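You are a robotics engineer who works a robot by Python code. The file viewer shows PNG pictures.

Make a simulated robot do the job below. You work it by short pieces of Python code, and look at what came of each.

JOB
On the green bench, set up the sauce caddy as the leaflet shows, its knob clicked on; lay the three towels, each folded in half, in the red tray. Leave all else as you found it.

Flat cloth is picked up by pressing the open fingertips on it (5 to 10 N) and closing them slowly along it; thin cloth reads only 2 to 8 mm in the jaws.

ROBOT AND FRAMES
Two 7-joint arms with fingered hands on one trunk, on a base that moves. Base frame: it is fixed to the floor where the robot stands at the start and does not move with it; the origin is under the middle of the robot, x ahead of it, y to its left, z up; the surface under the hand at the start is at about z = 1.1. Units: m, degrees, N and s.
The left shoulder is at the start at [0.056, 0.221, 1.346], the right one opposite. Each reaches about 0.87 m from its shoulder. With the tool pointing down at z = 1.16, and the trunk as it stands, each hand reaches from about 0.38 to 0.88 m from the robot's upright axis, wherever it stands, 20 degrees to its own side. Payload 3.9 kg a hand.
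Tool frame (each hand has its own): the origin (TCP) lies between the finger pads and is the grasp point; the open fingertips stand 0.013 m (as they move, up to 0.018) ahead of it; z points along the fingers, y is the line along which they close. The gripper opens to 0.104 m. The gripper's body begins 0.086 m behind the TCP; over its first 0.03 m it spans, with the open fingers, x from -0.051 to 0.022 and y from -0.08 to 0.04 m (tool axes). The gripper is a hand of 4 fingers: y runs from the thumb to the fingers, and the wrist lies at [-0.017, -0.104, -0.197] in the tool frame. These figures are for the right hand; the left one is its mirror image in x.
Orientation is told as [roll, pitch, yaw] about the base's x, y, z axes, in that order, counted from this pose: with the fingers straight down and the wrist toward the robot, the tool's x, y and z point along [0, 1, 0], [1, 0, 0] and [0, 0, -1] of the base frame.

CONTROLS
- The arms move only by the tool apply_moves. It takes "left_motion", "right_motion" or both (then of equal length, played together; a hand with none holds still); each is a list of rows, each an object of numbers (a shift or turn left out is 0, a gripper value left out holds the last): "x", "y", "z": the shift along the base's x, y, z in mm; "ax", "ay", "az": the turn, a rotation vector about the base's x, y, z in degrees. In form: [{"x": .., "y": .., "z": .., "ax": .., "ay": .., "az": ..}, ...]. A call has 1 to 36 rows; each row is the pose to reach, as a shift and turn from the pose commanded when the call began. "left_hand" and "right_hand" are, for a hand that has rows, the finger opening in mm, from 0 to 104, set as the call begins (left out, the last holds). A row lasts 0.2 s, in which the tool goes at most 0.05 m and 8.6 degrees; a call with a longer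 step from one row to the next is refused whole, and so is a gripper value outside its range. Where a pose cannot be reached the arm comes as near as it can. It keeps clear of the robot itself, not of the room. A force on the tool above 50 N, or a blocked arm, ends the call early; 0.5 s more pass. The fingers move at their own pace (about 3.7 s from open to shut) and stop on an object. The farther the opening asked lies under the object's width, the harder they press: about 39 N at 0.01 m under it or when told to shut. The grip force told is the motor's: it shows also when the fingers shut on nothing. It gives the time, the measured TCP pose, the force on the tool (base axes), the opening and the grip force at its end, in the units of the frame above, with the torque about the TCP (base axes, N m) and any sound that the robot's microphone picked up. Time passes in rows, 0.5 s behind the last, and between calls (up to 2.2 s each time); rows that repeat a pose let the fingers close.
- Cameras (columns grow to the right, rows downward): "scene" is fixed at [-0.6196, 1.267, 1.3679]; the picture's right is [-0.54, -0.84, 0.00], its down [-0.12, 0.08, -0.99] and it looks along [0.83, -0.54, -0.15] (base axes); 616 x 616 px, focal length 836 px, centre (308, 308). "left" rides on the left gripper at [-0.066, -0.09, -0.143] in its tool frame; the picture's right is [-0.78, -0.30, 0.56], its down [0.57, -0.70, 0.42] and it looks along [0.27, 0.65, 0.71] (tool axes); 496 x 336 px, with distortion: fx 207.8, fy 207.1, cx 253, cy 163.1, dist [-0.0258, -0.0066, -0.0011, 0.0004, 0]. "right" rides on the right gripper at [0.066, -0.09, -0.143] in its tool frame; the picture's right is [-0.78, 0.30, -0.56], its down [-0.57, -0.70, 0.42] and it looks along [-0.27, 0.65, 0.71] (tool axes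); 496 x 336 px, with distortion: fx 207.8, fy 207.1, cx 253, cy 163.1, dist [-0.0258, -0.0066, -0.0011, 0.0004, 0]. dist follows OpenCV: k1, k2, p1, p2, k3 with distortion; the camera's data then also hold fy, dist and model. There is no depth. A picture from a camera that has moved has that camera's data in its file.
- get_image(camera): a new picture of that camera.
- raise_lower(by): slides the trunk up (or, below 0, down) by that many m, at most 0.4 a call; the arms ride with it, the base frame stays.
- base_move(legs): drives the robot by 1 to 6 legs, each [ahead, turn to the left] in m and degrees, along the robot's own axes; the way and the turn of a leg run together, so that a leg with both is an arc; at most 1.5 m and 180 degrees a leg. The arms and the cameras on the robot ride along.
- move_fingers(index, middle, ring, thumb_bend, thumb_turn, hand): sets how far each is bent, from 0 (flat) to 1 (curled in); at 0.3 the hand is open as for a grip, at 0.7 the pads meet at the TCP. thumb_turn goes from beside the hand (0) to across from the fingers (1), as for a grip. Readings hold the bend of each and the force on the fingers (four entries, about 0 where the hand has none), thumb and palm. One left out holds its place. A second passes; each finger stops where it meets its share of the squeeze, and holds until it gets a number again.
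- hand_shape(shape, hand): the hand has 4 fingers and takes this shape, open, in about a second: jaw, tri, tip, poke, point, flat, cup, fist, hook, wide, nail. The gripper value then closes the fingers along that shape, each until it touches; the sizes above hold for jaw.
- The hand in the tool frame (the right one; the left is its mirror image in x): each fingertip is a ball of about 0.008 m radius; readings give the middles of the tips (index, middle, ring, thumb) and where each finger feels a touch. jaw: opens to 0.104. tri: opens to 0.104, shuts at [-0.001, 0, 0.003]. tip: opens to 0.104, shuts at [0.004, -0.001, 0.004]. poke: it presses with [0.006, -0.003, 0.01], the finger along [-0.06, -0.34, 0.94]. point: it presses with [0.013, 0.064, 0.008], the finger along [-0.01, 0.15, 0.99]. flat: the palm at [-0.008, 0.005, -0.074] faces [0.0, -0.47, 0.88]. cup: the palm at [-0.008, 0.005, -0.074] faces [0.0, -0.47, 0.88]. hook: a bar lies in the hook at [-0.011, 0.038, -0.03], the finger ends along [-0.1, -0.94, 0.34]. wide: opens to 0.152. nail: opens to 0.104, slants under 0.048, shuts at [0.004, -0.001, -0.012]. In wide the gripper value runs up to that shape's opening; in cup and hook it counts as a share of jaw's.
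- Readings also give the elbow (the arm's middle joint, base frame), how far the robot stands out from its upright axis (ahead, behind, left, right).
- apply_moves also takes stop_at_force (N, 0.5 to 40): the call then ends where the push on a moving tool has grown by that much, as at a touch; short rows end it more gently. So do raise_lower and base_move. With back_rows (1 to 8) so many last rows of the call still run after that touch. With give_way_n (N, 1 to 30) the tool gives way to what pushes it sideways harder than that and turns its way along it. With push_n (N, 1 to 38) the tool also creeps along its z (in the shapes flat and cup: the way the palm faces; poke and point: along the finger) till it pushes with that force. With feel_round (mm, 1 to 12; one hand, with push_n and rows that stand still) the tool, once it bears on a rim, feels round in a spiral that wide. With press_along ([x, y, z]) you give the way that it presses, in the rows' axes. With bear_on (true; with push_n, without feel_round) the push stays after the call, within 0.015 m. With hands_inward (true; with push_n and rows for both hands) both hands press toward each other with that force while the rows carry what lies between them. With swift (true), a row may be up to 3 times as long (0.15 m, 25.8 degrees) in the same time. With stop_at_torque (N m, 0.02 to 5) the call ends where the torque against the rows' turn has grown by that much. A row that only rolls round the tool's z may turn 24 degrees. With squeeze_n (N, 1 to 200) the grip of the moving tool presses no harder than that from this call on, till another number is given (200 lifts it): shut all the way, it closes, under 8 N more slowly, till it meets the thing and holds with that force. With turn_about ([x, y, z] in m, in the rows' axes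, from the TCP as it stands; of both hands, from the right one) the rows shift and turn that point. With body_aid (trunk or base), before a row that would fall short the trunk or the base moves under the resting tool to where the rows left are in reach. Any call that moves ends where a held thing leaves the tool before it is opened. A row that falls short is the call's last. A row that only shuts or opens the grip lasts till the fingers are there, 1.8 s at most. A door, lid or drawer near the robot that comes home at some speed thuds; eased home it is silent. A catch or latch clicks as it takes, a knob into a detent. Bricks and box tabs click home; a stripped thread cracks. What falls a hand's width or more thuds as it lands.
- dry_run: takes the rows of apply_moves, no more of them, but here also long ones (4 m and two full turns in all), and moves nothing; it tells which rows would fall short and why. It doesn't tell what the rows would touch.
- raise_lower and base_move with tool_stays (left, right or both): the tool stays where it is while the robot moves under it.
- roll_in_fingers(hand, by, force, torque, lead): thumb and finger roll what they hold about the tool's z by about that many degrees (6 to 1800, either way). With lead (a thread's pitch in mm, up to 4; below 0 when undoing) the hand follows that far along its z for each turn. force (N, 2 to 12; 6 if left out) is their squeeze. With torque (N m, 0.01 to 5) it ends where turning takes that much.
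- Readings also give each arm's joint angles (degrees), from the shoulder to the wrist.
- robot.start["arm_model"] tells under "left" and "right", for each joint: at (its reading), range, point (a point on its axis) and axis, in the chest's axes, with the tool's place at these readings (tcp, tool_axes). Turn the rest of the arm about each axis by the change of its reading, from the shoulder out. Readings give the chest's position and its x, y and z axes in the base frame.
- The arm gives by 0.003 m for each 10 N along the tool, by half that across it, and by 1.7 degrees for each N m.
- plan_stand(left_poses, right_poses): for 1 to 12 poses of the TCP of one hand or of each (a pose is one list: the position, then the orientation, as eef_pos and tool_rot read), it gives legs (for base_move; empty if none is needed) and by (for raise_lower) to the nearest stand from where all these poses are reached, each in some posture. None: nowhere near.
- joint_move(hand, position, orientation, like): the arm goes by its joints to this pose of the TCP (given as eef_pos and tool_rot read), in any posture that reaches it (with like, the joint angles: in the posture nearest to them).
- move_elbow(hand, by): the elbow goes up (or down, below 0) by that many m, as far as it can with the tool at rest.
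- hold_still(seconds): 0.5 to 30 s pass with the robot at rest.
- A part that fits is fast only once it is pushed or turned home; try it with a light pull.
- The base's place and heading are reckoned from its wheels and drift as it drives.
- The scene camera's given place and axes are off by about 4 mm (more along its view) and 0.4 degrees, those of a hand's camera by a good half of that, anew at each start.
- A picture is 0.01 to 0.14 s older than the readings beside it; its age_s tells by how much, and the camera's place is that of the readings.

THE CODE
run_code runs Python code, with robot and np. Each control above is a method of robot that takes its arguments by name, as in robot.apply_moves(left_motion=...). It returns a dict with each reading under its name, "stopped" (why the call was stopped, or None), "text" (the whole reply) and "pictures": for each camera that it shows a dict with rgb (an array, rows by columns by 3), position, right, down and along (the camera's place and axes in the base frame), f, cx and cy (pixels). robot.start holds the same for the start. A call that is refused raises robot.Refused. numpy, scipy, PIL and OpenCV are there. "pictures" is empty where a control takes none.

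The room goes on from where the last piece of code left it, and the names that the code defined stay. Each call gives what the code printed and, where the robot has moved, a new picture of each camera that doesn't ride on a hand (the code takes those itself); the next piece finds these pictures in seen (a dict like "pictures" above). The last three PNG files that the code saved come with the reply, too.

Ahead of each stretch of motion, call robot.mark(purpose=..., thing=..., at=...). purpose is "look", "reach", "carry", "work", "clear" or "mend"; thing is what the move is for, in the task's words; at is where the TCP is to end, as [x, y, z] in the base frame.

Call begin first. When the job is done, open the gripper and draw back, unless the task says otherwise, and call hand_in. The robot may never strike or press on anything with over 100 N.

Request:
begin()

```text
The code runs in /workdir/runs/start0.
t: 0.0
left_eef_pos: [0.307, 0.4022, 0.9804]
left_tool_rot: [0.1, 0.3, 0.3]
left_contact_force: [0.0, 0.0, 0.0]
left_ft_torque: [0.0, 0.0, 0.0]
left_finger_gap: 0.1035
left_gripper_force: 0.2
left_shape: jaw
left_bend: [0.3, 0.3, 0.3, 0.3, 0.98]
left_finger forces: [0.0, 0.1, 0.0, 0.0, 0.0, 0.0]
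left_fingertips: [[-0.0112, 0.059, 0.0029], [0.0103, 0.0593, 0.005], [0.0345, 0.06, 0.0], [0.0006, -0.0598, 0.0005]]
left_joint angles: [-44.3, 18.8, 17.8, 142.6, 34.8, -65.5, -6.4]
left_elbow: [-0.1262, 0.3049, 1.1349]
right_eef_pos: [0.5004, 0.0251, 1.3443]
right_tool_rot: [-0.4, -0.2, 0.0]
right_contact_force: [0.0, 0.0, 0.0]
right_ft_torque: [0.0, 0.0, 0.0]
right_finger_gap: 0.1037
right_gripper_force: 0.0
right_shape: jaw
right_bend: [0.3, 0.3, 0.3, 0.3, 0.98]
right_finger forces: [0.1, 0.0, 0.0, 0.0, 0.0, 0.1]
right_fingertips: [[0.0117, 0.0593, 0.0027], [-0.0108, 0.0603, 0.0042], [-0.0351, 0.0586, -0.0002], [-0.0003, -0.0601, 0.0011]]
right_joint angles: [100.2, 48.2, -58.0, 98.7, -105.2, 97.2, -110.9]
right_elbow: [0.3438, -0.3201, 1.4599]
trunk travel left (down, up): [-0.793, 0.147]
robot x, y, heading: [-0.0004, 0.0007, 0.0]
stands out: [0.58, 0.24, 0.46, 0.39]
chest position: [0.0002, -0.0, 1.3408]
chest axes: [[1.0, 0.0, -0.0001], [0.0, 1.0, -0.0001], [0.0001, 0.0001, 1.0]]
at 0 s; pictures: scene
```

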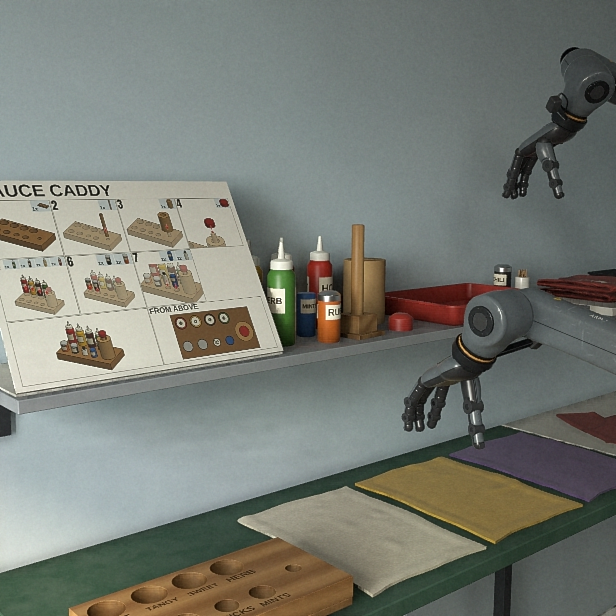

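```python
import numpy as np, cv2, json
from PIL import Image
print(robot.start.keys())
print(robot.start['arm_model'])
for c in ['scene','left','right']:
    r=robot.get_image(camera=c)
    p=r['pictures'][c]
    print(c,{k:v for k,v in p.items() if k!='rgb'})
    im=Image.fromarray(p['rgb']); im=im.resize((im.width*2,im.height*2),Image.LANCZOS); im.save(f'{c}.png')
print(r.keys())
```

```text
dict_keys(['stopped', 'text', 't', 'left_eef_pos', 'left_tool_rot', 'left_contact_force', 'left_ft_torque', 'left_finger_gap', 'left_gripper_force', 'left_shape', 'left_bend', 'left_finger forces', 'left_fingertips', 'left_joint angles', 'left_elbow', 'right_eef_pos', 'right_tool_rot', 'right_contact_force', 'right_ft_torque', 'right_finger_gap', 'right_gripper_force', 'right_shape', 'right_bend', 'right_finger forces', 'right_fingertips', 'right_joint angles', 'right_elbow', 'trunk travel left (down, up)', 'robot x, y, heading', 'stands out', 'chest position', 'chest axes', 'pictures', 'arm_model'])
{'left': {'at': [-44.34, 18.82, 17.85, 142.64, 34.82, -65.5, -6.4], 'range': [[-66.0, 170.0], [-23.0, 147.0], [-147.0, 147.0], [2.0, 144.0], [-164.0, 164.0], [-115.0, 115.0], [-172.0, 172.0]], 'point': [[0.0699, 0.1534, 0.0001], [0.0555, 0.2212, 0.0057], [-0.0051, 0.2419, -0.0528], [-0.126, 0.3047, -0.2054], [-0.0164, 0.3321, -0.2076], [0.2031, 0.4179, -0.1631], [0.236, 0.4182, -0.2072]], 'axis': [[0.0, -0.9553, -0.2956], [0.7152, 0.2066, -0.6676], [0.6986, -0.2385, 0.6746], [0.2003, -0.8399, -0.5044], [-0.9721, -0.1063, -0.2091], [0.0948, -0.9934, 0.0643], [-0.5983, -0.0052, 0.8012]], 'slides': [False, False, False, False, False, False, False], 'tcp': [0.3068, 0.4022, -0.3601], 'tool_axes': [[-0.0056, 1.0, 0.0024], [1.0, 0.0056, -0.0043], [-0.0043, 0.0024, -1.0]]}, 'right': {'at': [100.17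, 48.22, -58.04, 98.68, -105.24, 97.22, -110.94], 'range': [[-66.0, 170.0], [-23.0, 147.0], [-147.0, 147.0], [2.0, 144.0], [-164.0, 164.0], [-115.0, 115.0], [-172.0, 172.0]], 'point': [[0.0699, -0.1537, 0.0001], [0.0901, -0.216, 0.0231], [0.1633, -0.2549, 0.0489], [0.344, -0.3195, 0.1196], [0.3929, -0.2275, 0.1635], [0.3948, 0.0095, 0.1999], [0.4281, 0.0092, 0.1562]], 'axis': [[0.0, -0.9554, 0.2954], [0.1766, -0.2908, -0.9403], [0.8434, -0.4478, 0.2969], [-0.4184, -0.2008, 0.8858], [0.2059, 0.9289, 0.3079], [-0.7436, 0.3531, -0.5679], [0.6053, -0.0057, -0.796]], 'slides': [False, False, False, False, False, False, False], 'tcp': [0.5001, 0.0249, 0.0037], 'tool_axes': [[-0.0002, 1.0, -0.0073], [1.0, 0.0003, 0.0043], [0.0043, -0.0073, -1.0]]}}
scene {'position': array([-0.6196,  1.267 ,  1.3679]), 'right': array([-0.5425, -0.8401,  0.    ]), 'down': array([-0.125 ,  0.0807, -0.9889]), 'along': array([ 0.8307, -0.5364, -0.1488]), 'f': 835.7, 'cx': 308.0, 'cy': 308.0, 'age_s': 0.022}
left {'position': array([0.2173, 0.3346, 1.1239]), 'right': array([-0.2941, -0.7768, -0.5568]), 'down': array([-0.7068,  0.569 , -0.4205]), 'along': array([ 0.6434,  0.2699, -0.7163]), 'f': 207.8, 'cx': 253.0, 'cy': 163.1, 'fy': 207.1, 'dist': array([-0.0258, -0.0066, -0.0011,  0.0004,  0.    ]), 'model': 'radial', 'age_s': 0.021}
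right {'position': array([0.4098, 0.0921, 1.4865]), 'right': array([ 0.2947, -0.771 ,  0.5646]), 'down': array([-0.6991, -0.5768, -0.4226]), 'along': array([ 0.6514, -0.2702, -0.7089]), 'f': 207.8, 'cx': 253.0, 'cy': 163.1, 'fy': 207.1, 'dist': array([-0.0258, -0.0066, -0.0011,  0.0004,  0.    ]), 'model': 'radial', 'age_s': 0.049}
dict_keys(['stopped', 'text', 'taken', 'pictures'])
at 0 s; pictures: scene.png, left.png, right.png
```

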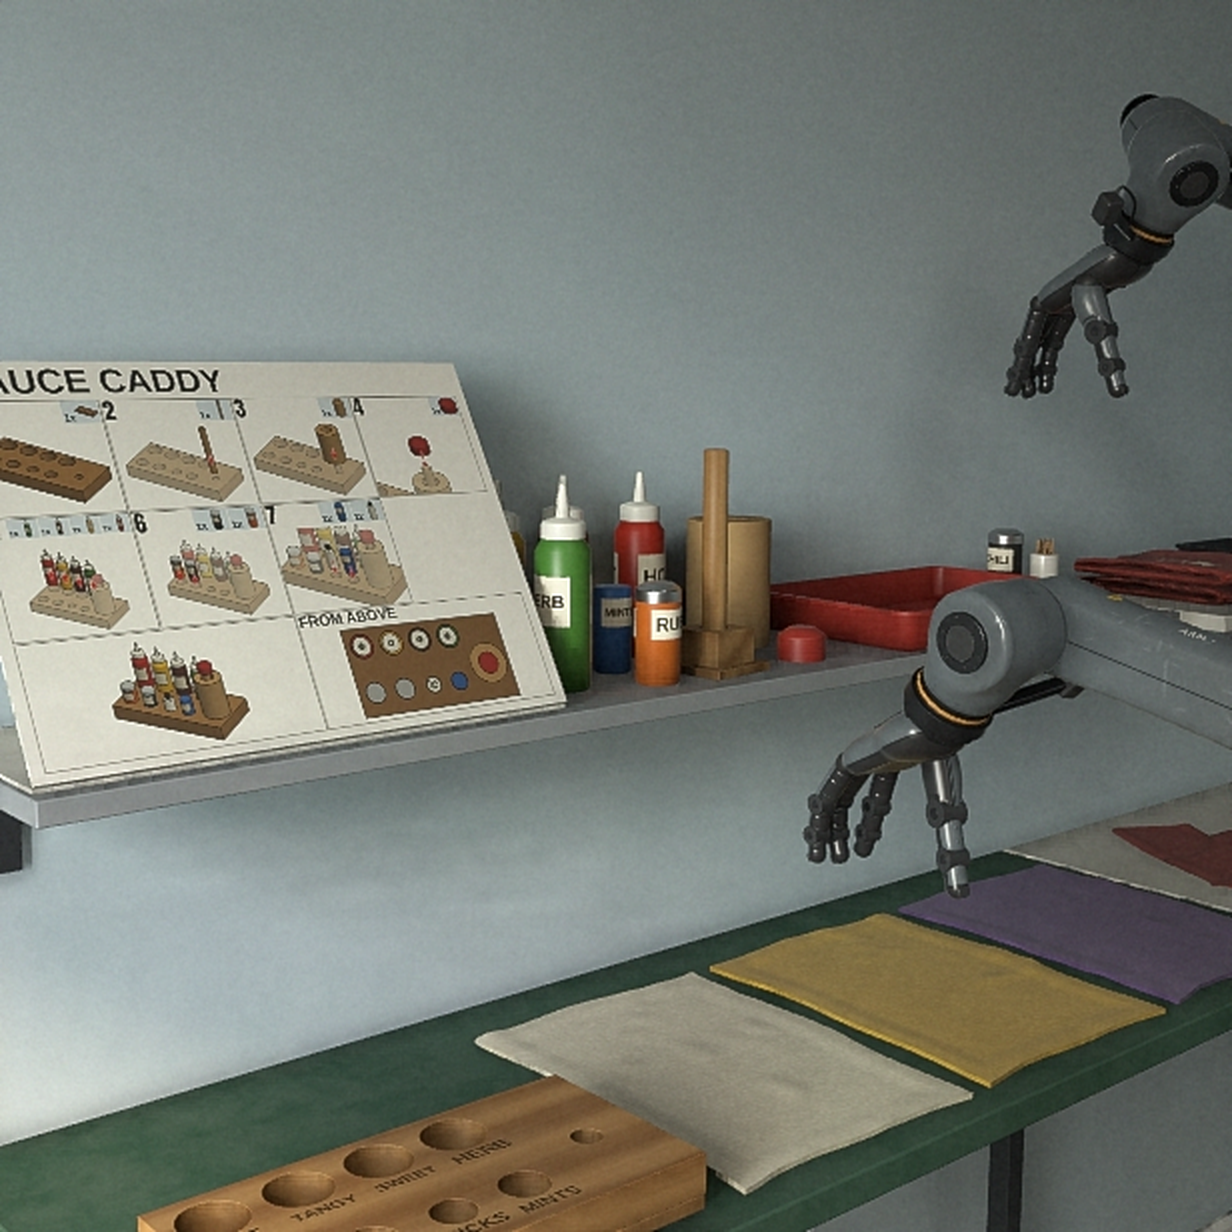

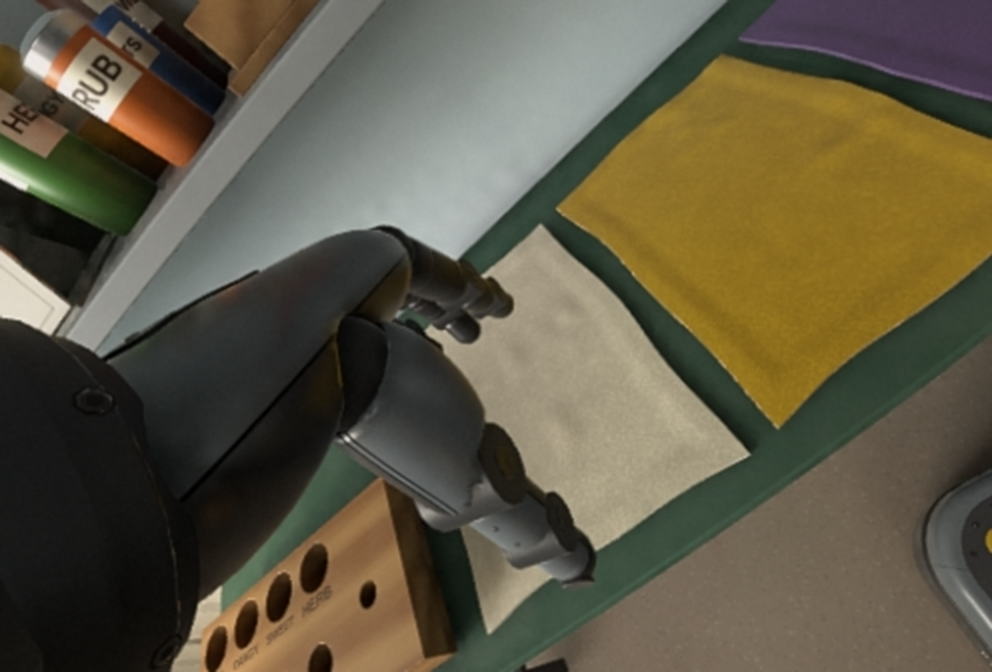

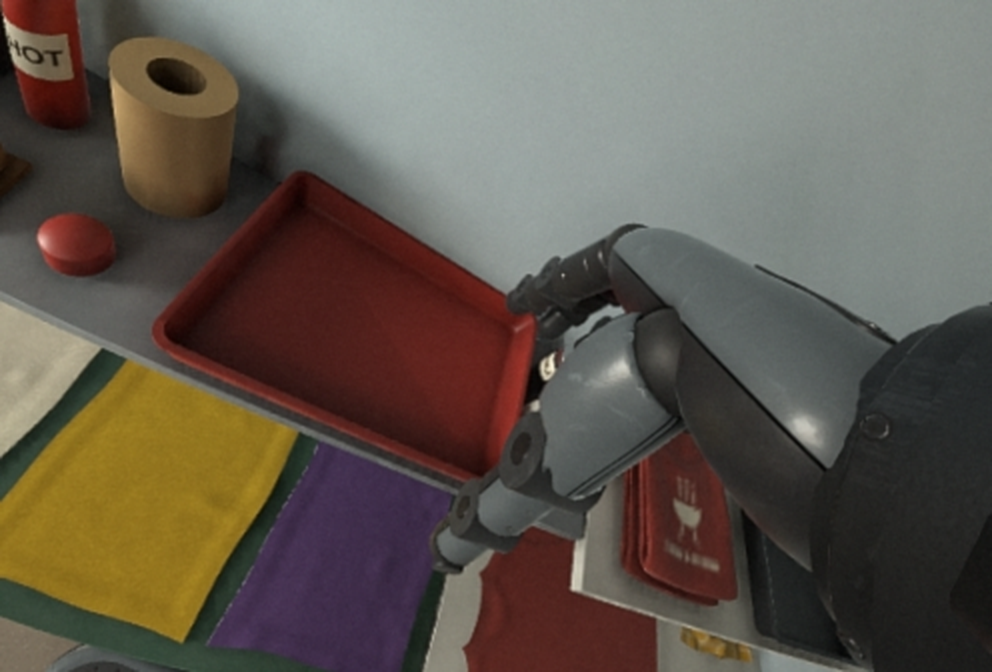

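```python
def grab(c,n=1):
    ims=[]
    for i in range(n):
        p=robot.get_image(camera=c)['pictures'][c]; ims.append(p['rgb'].astype(np.float32))
    p=dict(p); p['rgb']=np.clip(np.mean(ims,0),0,255).astype(np.uint8); return p
def crop(p,box,s,name,grid=False,gain=1.0):
    im=Image.fromarray(np.clip(p['rgb'].astype(float)*gain,0,255).astype(np.uint8)).crop(box); im=im.resize((int(im.width*s),int(im.height*s)),Image.BICUBIC)
    if grid:
        from PIL import ImageDraw
        d=ImageDraw.Draw(im)
        g=grid
        for x in range((box[0]//g+1)*g,box[2],g):
            X=(x+0.5-box[0])*s; d.line([(X,0),(X,8)],fill=(255,255,0)); d.text((X+2,8),str(x),fill=(255,255,0))
            for y in range((box[1]//g+1)*g,box[3],g):
                Y=(y+0.5-box[1])*s; d.line([(X-2,Y),(X+2,Y)],fill=(0,255,255)); d.line([(X,Y-2),(X,Y+2)],fill=(0,255,255))
        for y in range((box[1]//g+1)*g,box[3],g):
            Y=(y+0.5-box[1])*s; d.line([(0,Y),(8,Y)],fill=(255,255,0)); d.text((10,Y-5),str(y),fill=(255,255,0))
    im.save(name)
S0=grab('scene',12); L0=grab('left',8); R0=grab('right',8)
crop(S0,(0,175,150,330),8,'a.png')
crop(S0,(130,175,290,375),7,'b.png')
crop(S0,(240,210,440,360),7,'c.png',grid=20)
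```

```text
at 0 s; pictures: a.png, b.png, c.png
```

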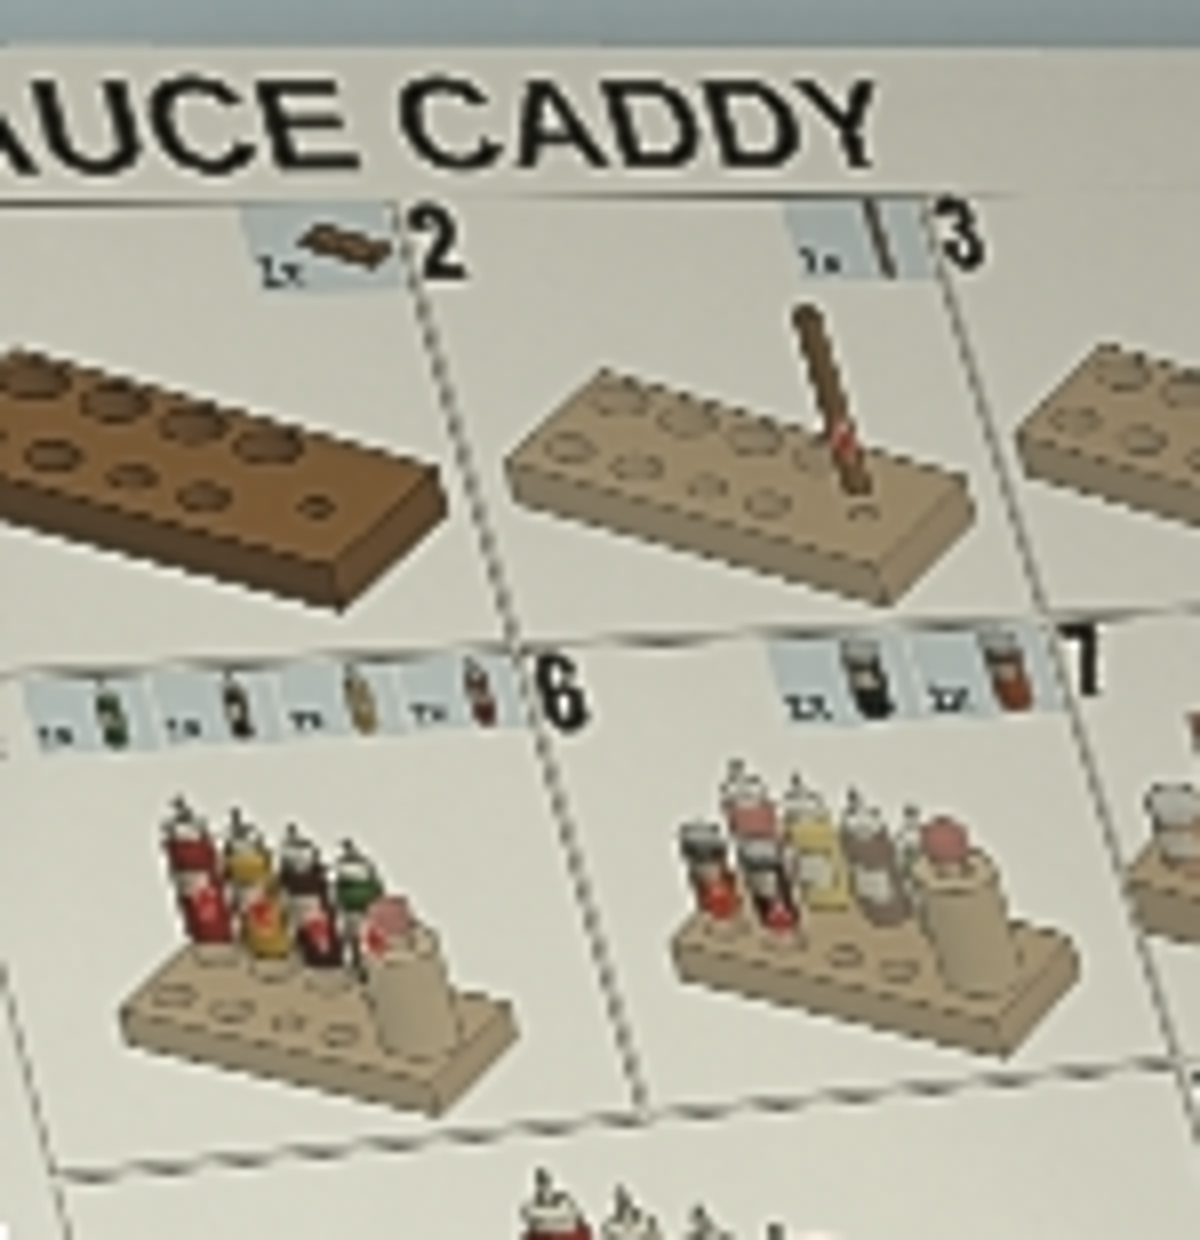

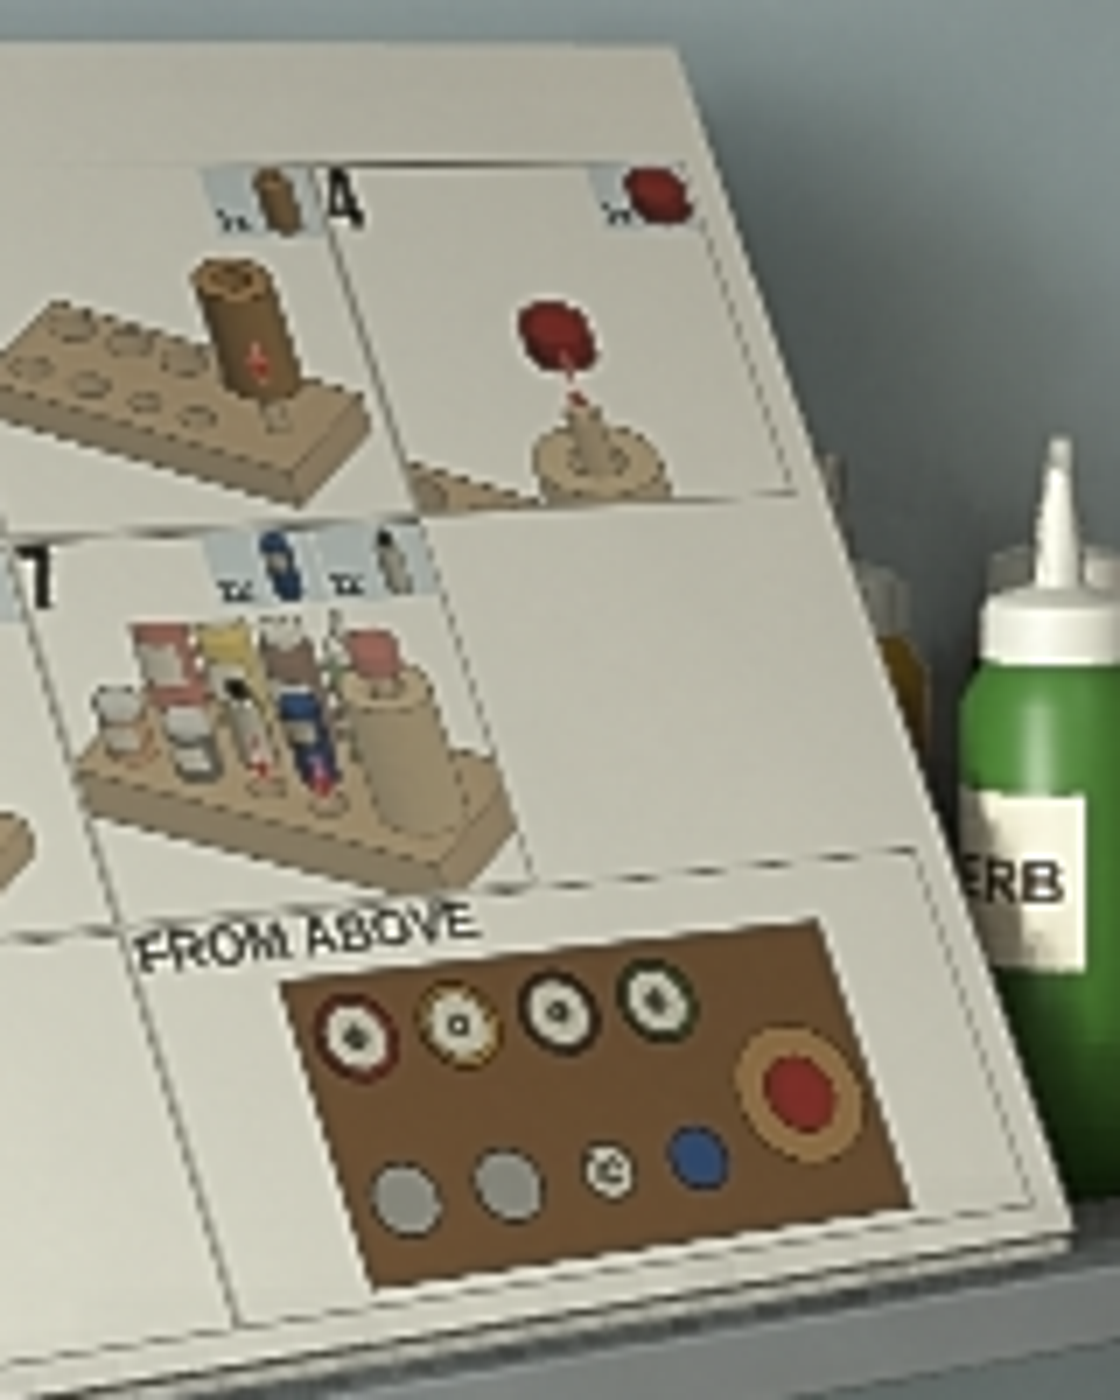

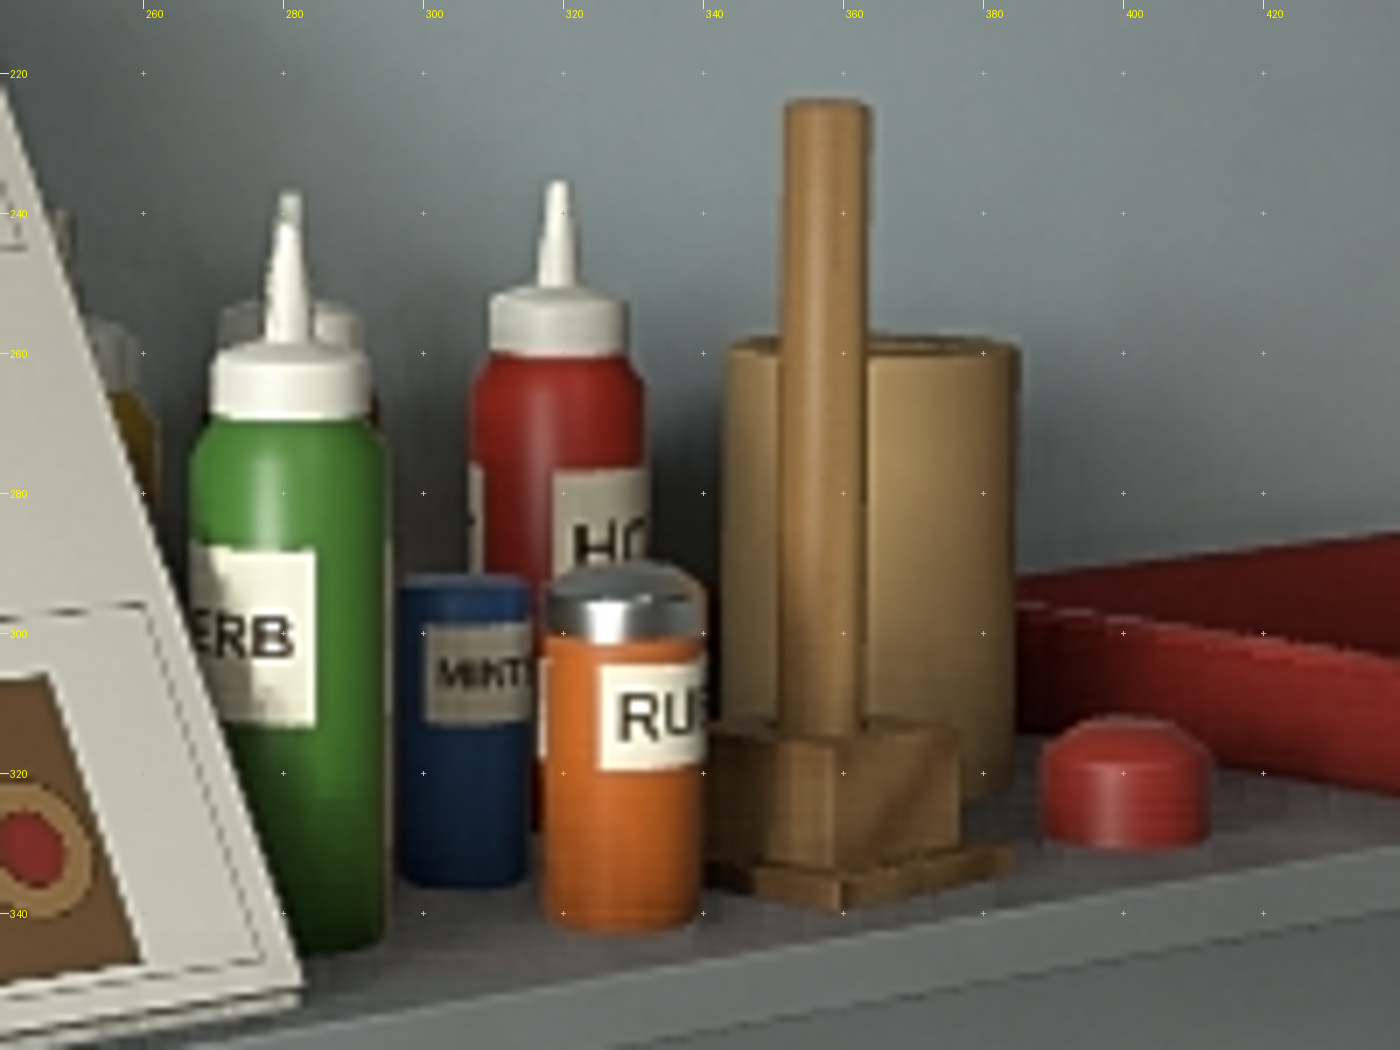

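```python
crop(S0,(470,240,616,340),8,'a.png',grid=20)
crop(S0,(50,500,380,616),4.5,'b.png',grid=20)
crop(S0,(40,310,140,380),10,'c.png')
```

```text
at 0 s; pictures: a.png, b.png, c.png
```

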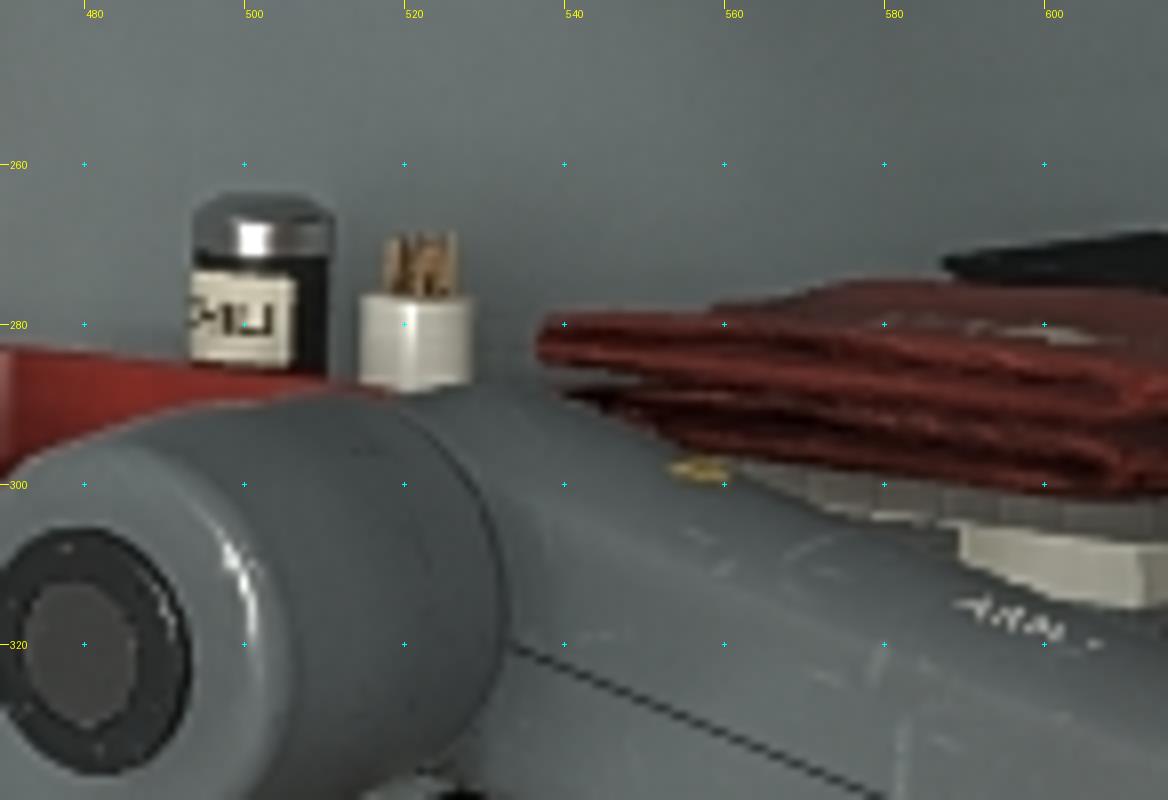

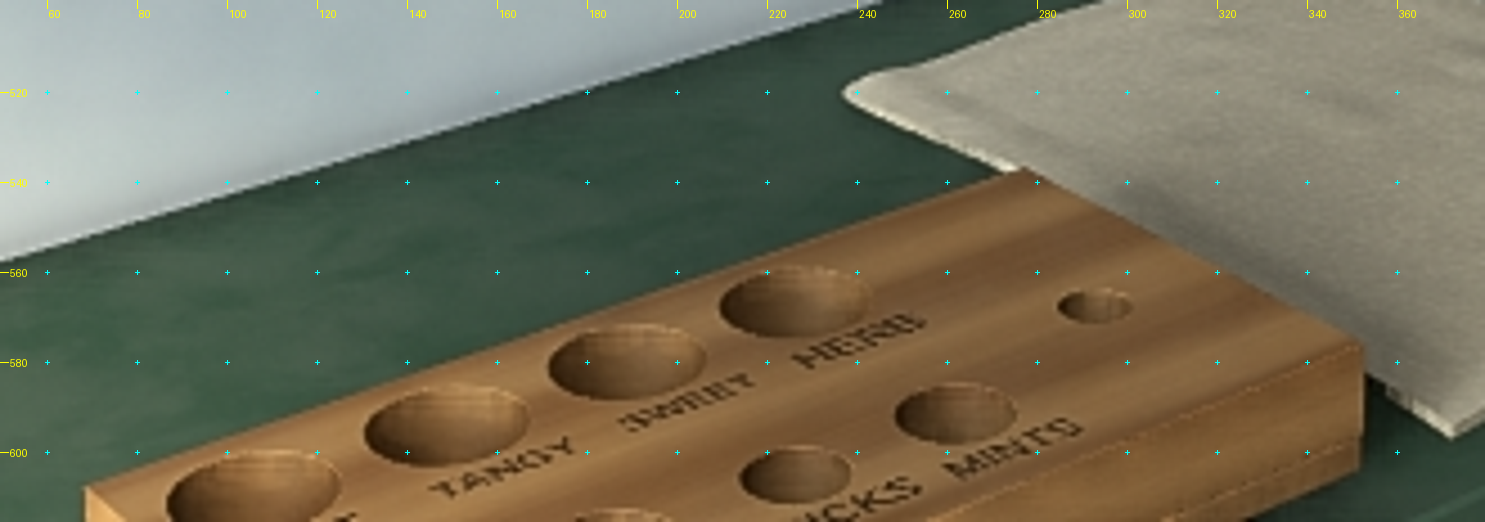

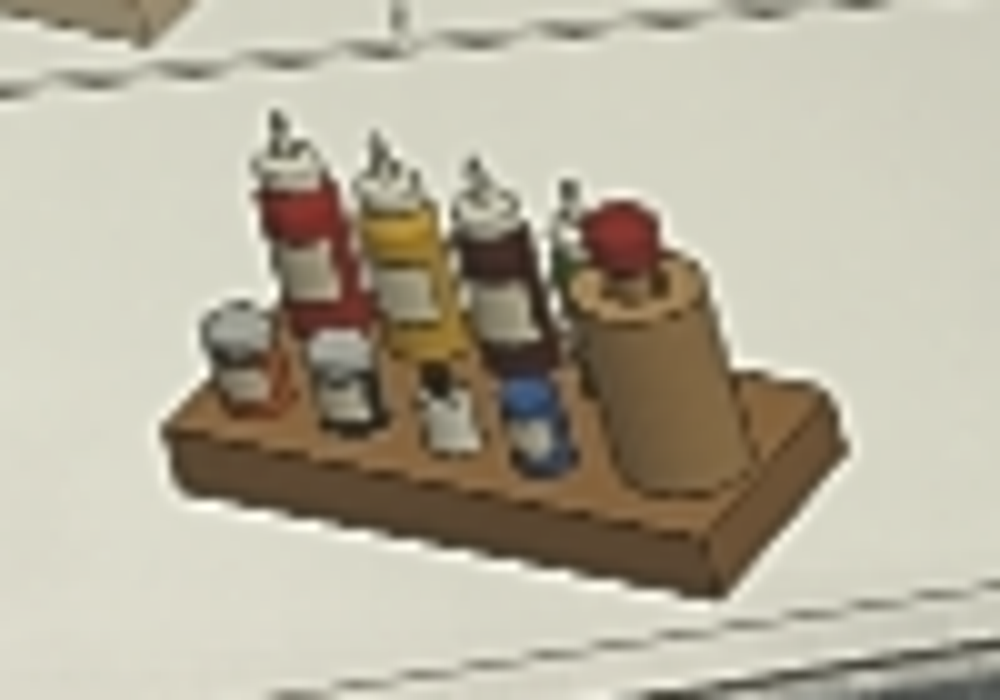

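```python
crop(L0,(0,0,496,336),3,'a.png',grid=20,gain=1.4)
crop(R0,(0,0,496,336),3,'b.png',grid=20,gain=1.4)
crop(S0,(220,380,616,616),3.6,'c.png',grid=20)
```

```text
at 0 s; pictures: a.png, b.png, c.png
```

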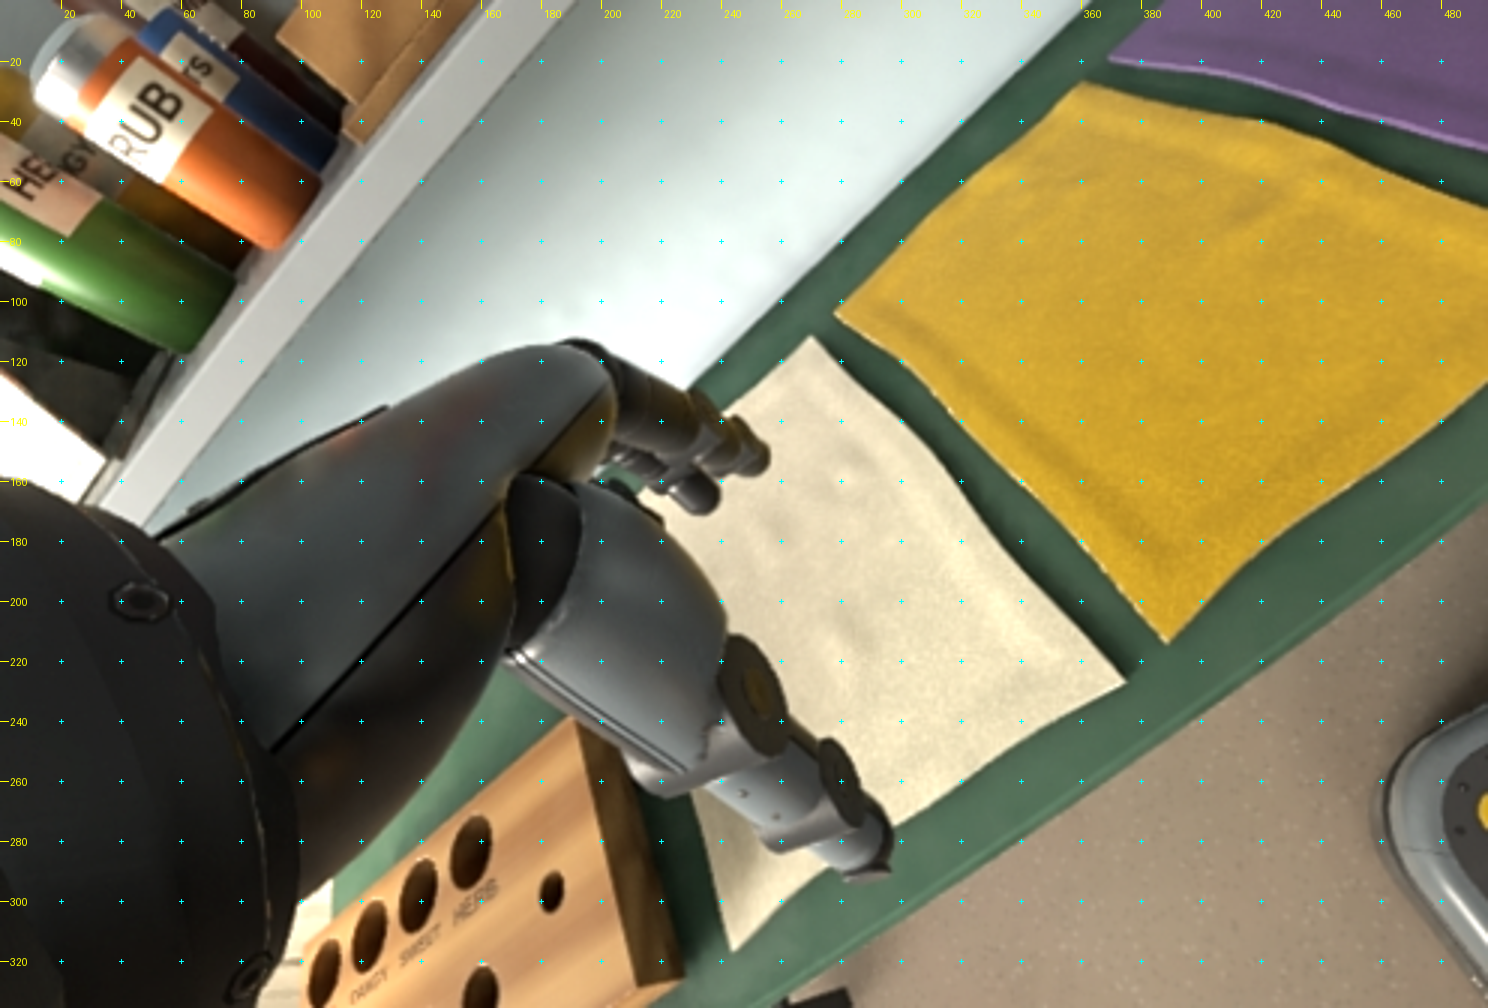

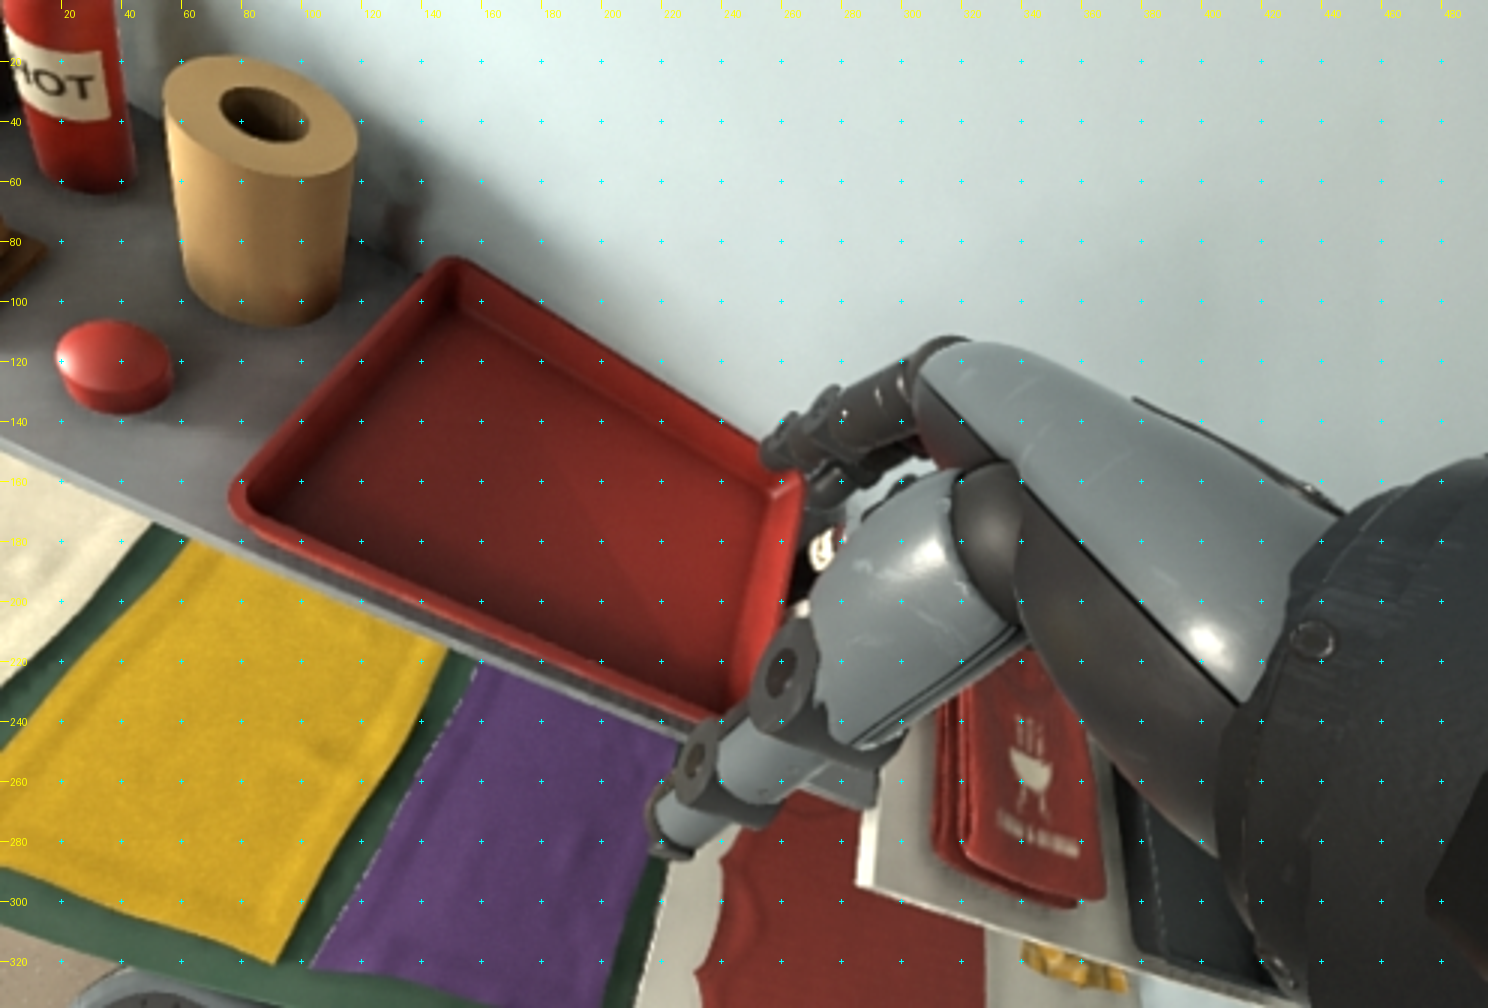

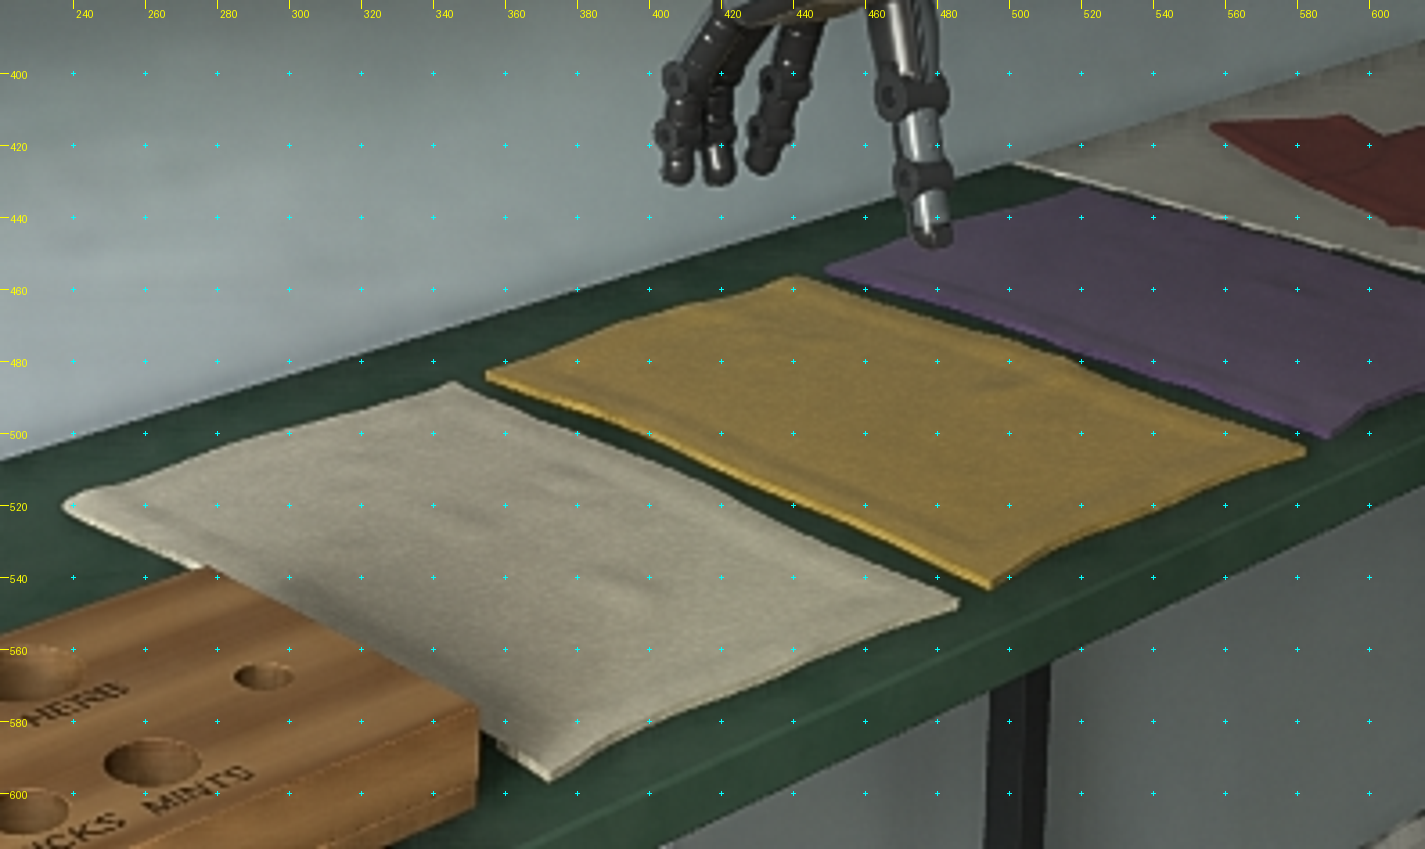

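```python
from scipy.spatial.transform import Rotation as Rot
np.set_printoptions(precision=4,suppress=True,linewidth=160)
def K(p): return np.array([[p['f'],0,p['cx']],[0,p.get('fy',p['f']),p['cy']],[0,0,1.]])
def D(p): return np.array(p.get('dist',np.zeros(5)),float)
def Rm(p):
    M=np.array([p['right'],p['down'],p['along']],float)
    return M
def ray(p,u,v):
    x=cv2.undistortPoints(np.array([[[u,v]]],float),K(p),D(p))[0,0]
    d=Rm(p).T@np.array([x[0],x[1],1.]); return np.array(p['position'],float),d/np.linalg.norm(d)
def proj(p,X):
    X=np.atleast_2d(np.array(X,float)); c=(X-p['position'])@Rm(p).T
    uv,_=cv2.projectPoints(c,np.zeros(3),np.zeros(3),K(p),D(p)); uv=uv[:,0]
    return uv[0] if len(uv)==1 else uv
def onz(p,u,v,z):
    o,d=ray(p,u,v); return o+d*(z-o[2])/d[2]
def tri(*obs):
    A=np.zeros((3,3));b=np.zeros(3); rs=[]
    for p,u,v in obs:
        o,d=ray(p,u,v); M=np.eye(3)-np.outer(d,d); A+=M;b+=M@o; rs.append((o,M))
    X=np.linalg.solve(A,b); return X,[round(float(np.linalg.norm(M@(X-o)))*1000,1) for o,M in rs]
print('white far-right',tri((S0,346,485.5),(L0,270,111.5)))
print('white near-right',tri((S0,486,546.5),(L0,375,227)))
print('white near-left',tri((S0,372.5,595.5),(L0,244,316.5)))
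print('yel far-left',tri((S0,354.5,483),(L0,277.5,104)))
print('yel far-right',tri((S0,441,456),(L0,360,27)))
print('yel near-left',tri((S0,494.5,542),(L0,388.5,213.5),(R0,-1,290)))
print('yel near-right',tri((S0,582,504),(R0,91,321)))
print('pur near-left',tri((S0,588,500),(R0,103,322)))
print('pur far-left',tri((S0,448.5,454),(L0,369,19)))
print('post hole',tri((S0,293,567.5),(L0,183.3,296.7)))
print('herb hole',tri((S0,226.5,566.5),(L0,156.5,283.7)))
print('sweet hole',tri((S0,189,580),(L0,139,298.3)))
print('tangy hole',tri((S0,149,594),(L0,122.7,311.7)))
print('hot hole',tri((S0,106,608.5),(L0,107.7,324.5)))
print('mints hole',tri((S0,262,591.3),(L0,160,332)))
print('board corner',tri((S0,277.5,537),(L0,191,238)),tri((S0,352,576),(L0,212,328)))
print('roll top',tri((S0,364,259),(R0,88,37.5)))
print('knob',tri((S0,400.5,317),(R0,37,119)))
print('rub top',tri((S0,329,293),(L0,20,17)))
```

```text
white far-right (array([0.6308, 0.3694, 0.7878]), [4.4, 4.4])
white near-right (array([0.291 , 0.3333, 0.7876]), [4.2, 4.2])
white near-left (array([0.2618, 0.5845, 0.7858]), [4.5, 4.5])
yel far-left (array([0.6379, 0.3441, 0.7857]), [4.3, 4.3])
yel far-right (array([0.6673, 0.0947, 0.7877]), [3.5, 3.5])
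yel near-left (array([0.3153, 0.2788, 0.7594]), [16.7, 27.5, 28.8])
yel near-right (array([0.34  , 0.0454, 0.7817]), [0.8, 0.8])
pur near-left (array([0.3469, 0.0202, 0.7818]), [0.7, 0.7])
pur far-left (array([0.6721, 0.0686, 0.7861]), [3.6, 3.6])
post hole (array([0.3253, 0.6783, 0.8256]), [4.8, 4.8])
herb hole (array([0.3769, 0.7569, 0.8256]), [5.8, 5.8])
sweet hole (array([0.3688, 0.8187, 0.8252]), [5.8, 5.8])
tangy hole (array([0.3608, 0.8801, 0.8254]), [5.9, 5.9])
hot hole (array([0.3519, 0.9415, 0.8262]), [6.7, 6.7])
mints hole (array([0.2888, 0.7492, 0.825 ]), [5.3, 5.3])
board corner (array([0.4256, 0.6438, 0.8245]), [5.7, 5.7]) (array([0.2609, 0.6212, 0.8248]), [5.0, 5.0])
roll top (array([0.6625, 0.3089, 1.2198]), [3.5, 3.5])
knob (array([0.5572, 0.3017, 1.1215]), [3.7, 3.7])
rub top (array([0.5223, 0.4887, 1.1828]), [2.5, 2.5])
at 0 s; pictures: none, as the robot has not moved
```

```python
TH=np.radians(7.4)
def uv(X):
    X=np.array(X,float); c,s=np.cos(TH),np.sin(TH); return np.array([c*X[0]+s*X[1],-s*X[0]+c*X[1],X[2]])
def xy(U):
    U=np.array(U,float); c,s=np.cos(TH),np.sin(TH); return np.array([c*U[0]-s*U[1],s*U[0]+c*U[1],U[2]])
# scene-camera check against the fingertips
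st=robot.start
def Rtool(rpy):
    return Rot.from_euler('xyz',rpy,degrees=True).as_matrix()@np.array([[0,1,0],[1,0,0],[0,0,-1.]])
for h in ['left','right']:
    R=Rtool(st[h+'_tool_rot']); tips=np.array(st[h+'_eef_pos'])+np.array(st[h+'_fingertips'])@R.T
    print(h,proj(S0,tips), proj(L0 if h=='left' else R0,tips))
for nm,p,pts,z in [('bench front L',L0,[(300,304),(400,234),(490,171)],0.78),('bench back L',L0,[(240,118),(300,58),(355,5)],0.78),
   ('shelf edge R',R0,[(2,145),(100,190),(200,232)],1.095),('tray rim R',R0,[(150,85),(76,166),(267,158),(240,242)],1.135),
   ('shelf edge S',S0,[(19,398),(250,359.5),(330,346.5),(438,331)],1.10),('leaflet S',S0,[(17,393),(283,353)],1.10),
   ('bases S',S0,[(281,342.5),(306,334),(329,340),(400.5,328.5)],1.10),('bases R',R0,[(28,54),(87,94),(39,126)],1.10),
   ('base L',L0,[(460,268),(470,245),(495,233),(480,315)],0.2)]:
    print(nm,[uv(onz(p,a,b,z)) for a,b in pts])
crop(S0,(380,380,500,460),8,'a.png',grid=10)
crop(S0,(480,130,600,210),8,'b.png',grid=10)
```

```text
left [[432.7087 427.4741]
 [422.3788 430.8147]
 [410.4716 430.0811]
 [480.3557 446.1773]] [[247.1329 152.4034]
 [232.8235 164.7821]
 [213.2153 174.9841]
 [280.0793 276.7234]]
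right [[508.2156 195.7173]
 [515.8964 196.2942]
 [525.2205 193.8895]
 [560.5609 195.8343]] [[257.9145 151.8292]
 [273.4909 164.1526]
 [292.4389 176.3289]
 [223.4079 277.5593]]
bench front L [array([0.3034, 0.4463, 0.78  ]), array([0.305 , 0.2728, 0.78  ]), array([0.3019, 0.1403, 0.78  ])]
bench back L [array([0.7449, 0.3551, 0.78  ]), array([0.7536, 0.1304, 0.78  ]), array([ 0.7565, -0.0548,  0.78  ])]
shelf edge R [array([0.5394, 0.242 , 1.095 ]), array([0.5383, 0.0998, 1.095 ]), array([ 0.5381, -0.0823,  1.095 ])]
tray rim R [array([0.7595, 0.1375, 1.135 ]), array([0.5436, 0.1379, 1.135 ]), array([ 0.7605, -0.1712,  1.135 ]), array([ 0.5366, -0.1499,  1.135 ])]
shelf edge S [array([0.5623, 0.9536, 1.1   ]), array([0.5611, 0.5954, 1.1   ]), array([0.5583, 0.434 , 1.1   ]), array([0.5397, 0.1871, 1.1   ])]
leaflet S [array([0.5888, 0.9459, 1.1   ]), array([0.5669, 0.5262, 1.1   ])]
bases S [array([0.6378, 0.474 , 1.1   ]), array([0.6717, 0.3902, 1.1   ]), array([0.6023, 0.397 , 1.1   ]), array([0.602, 0.22 , 1.1  ])]
bases R [array([0.6995, 0.3282, 1.1   ]), array([0.6873, 0.2153, 1.1   ]), array([0.589 , 0.2258, 1.1   ])]
base L [array([0.2148, 0.1633, 0.2   ]), array([0.2473, 0.0916, 0.2   ]), array([0.2351, 0.0155, 0.2   ]), array([0.0993, 0.2172, 0.2   ])]
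at 0 s; pictures: a.png, b.png
```

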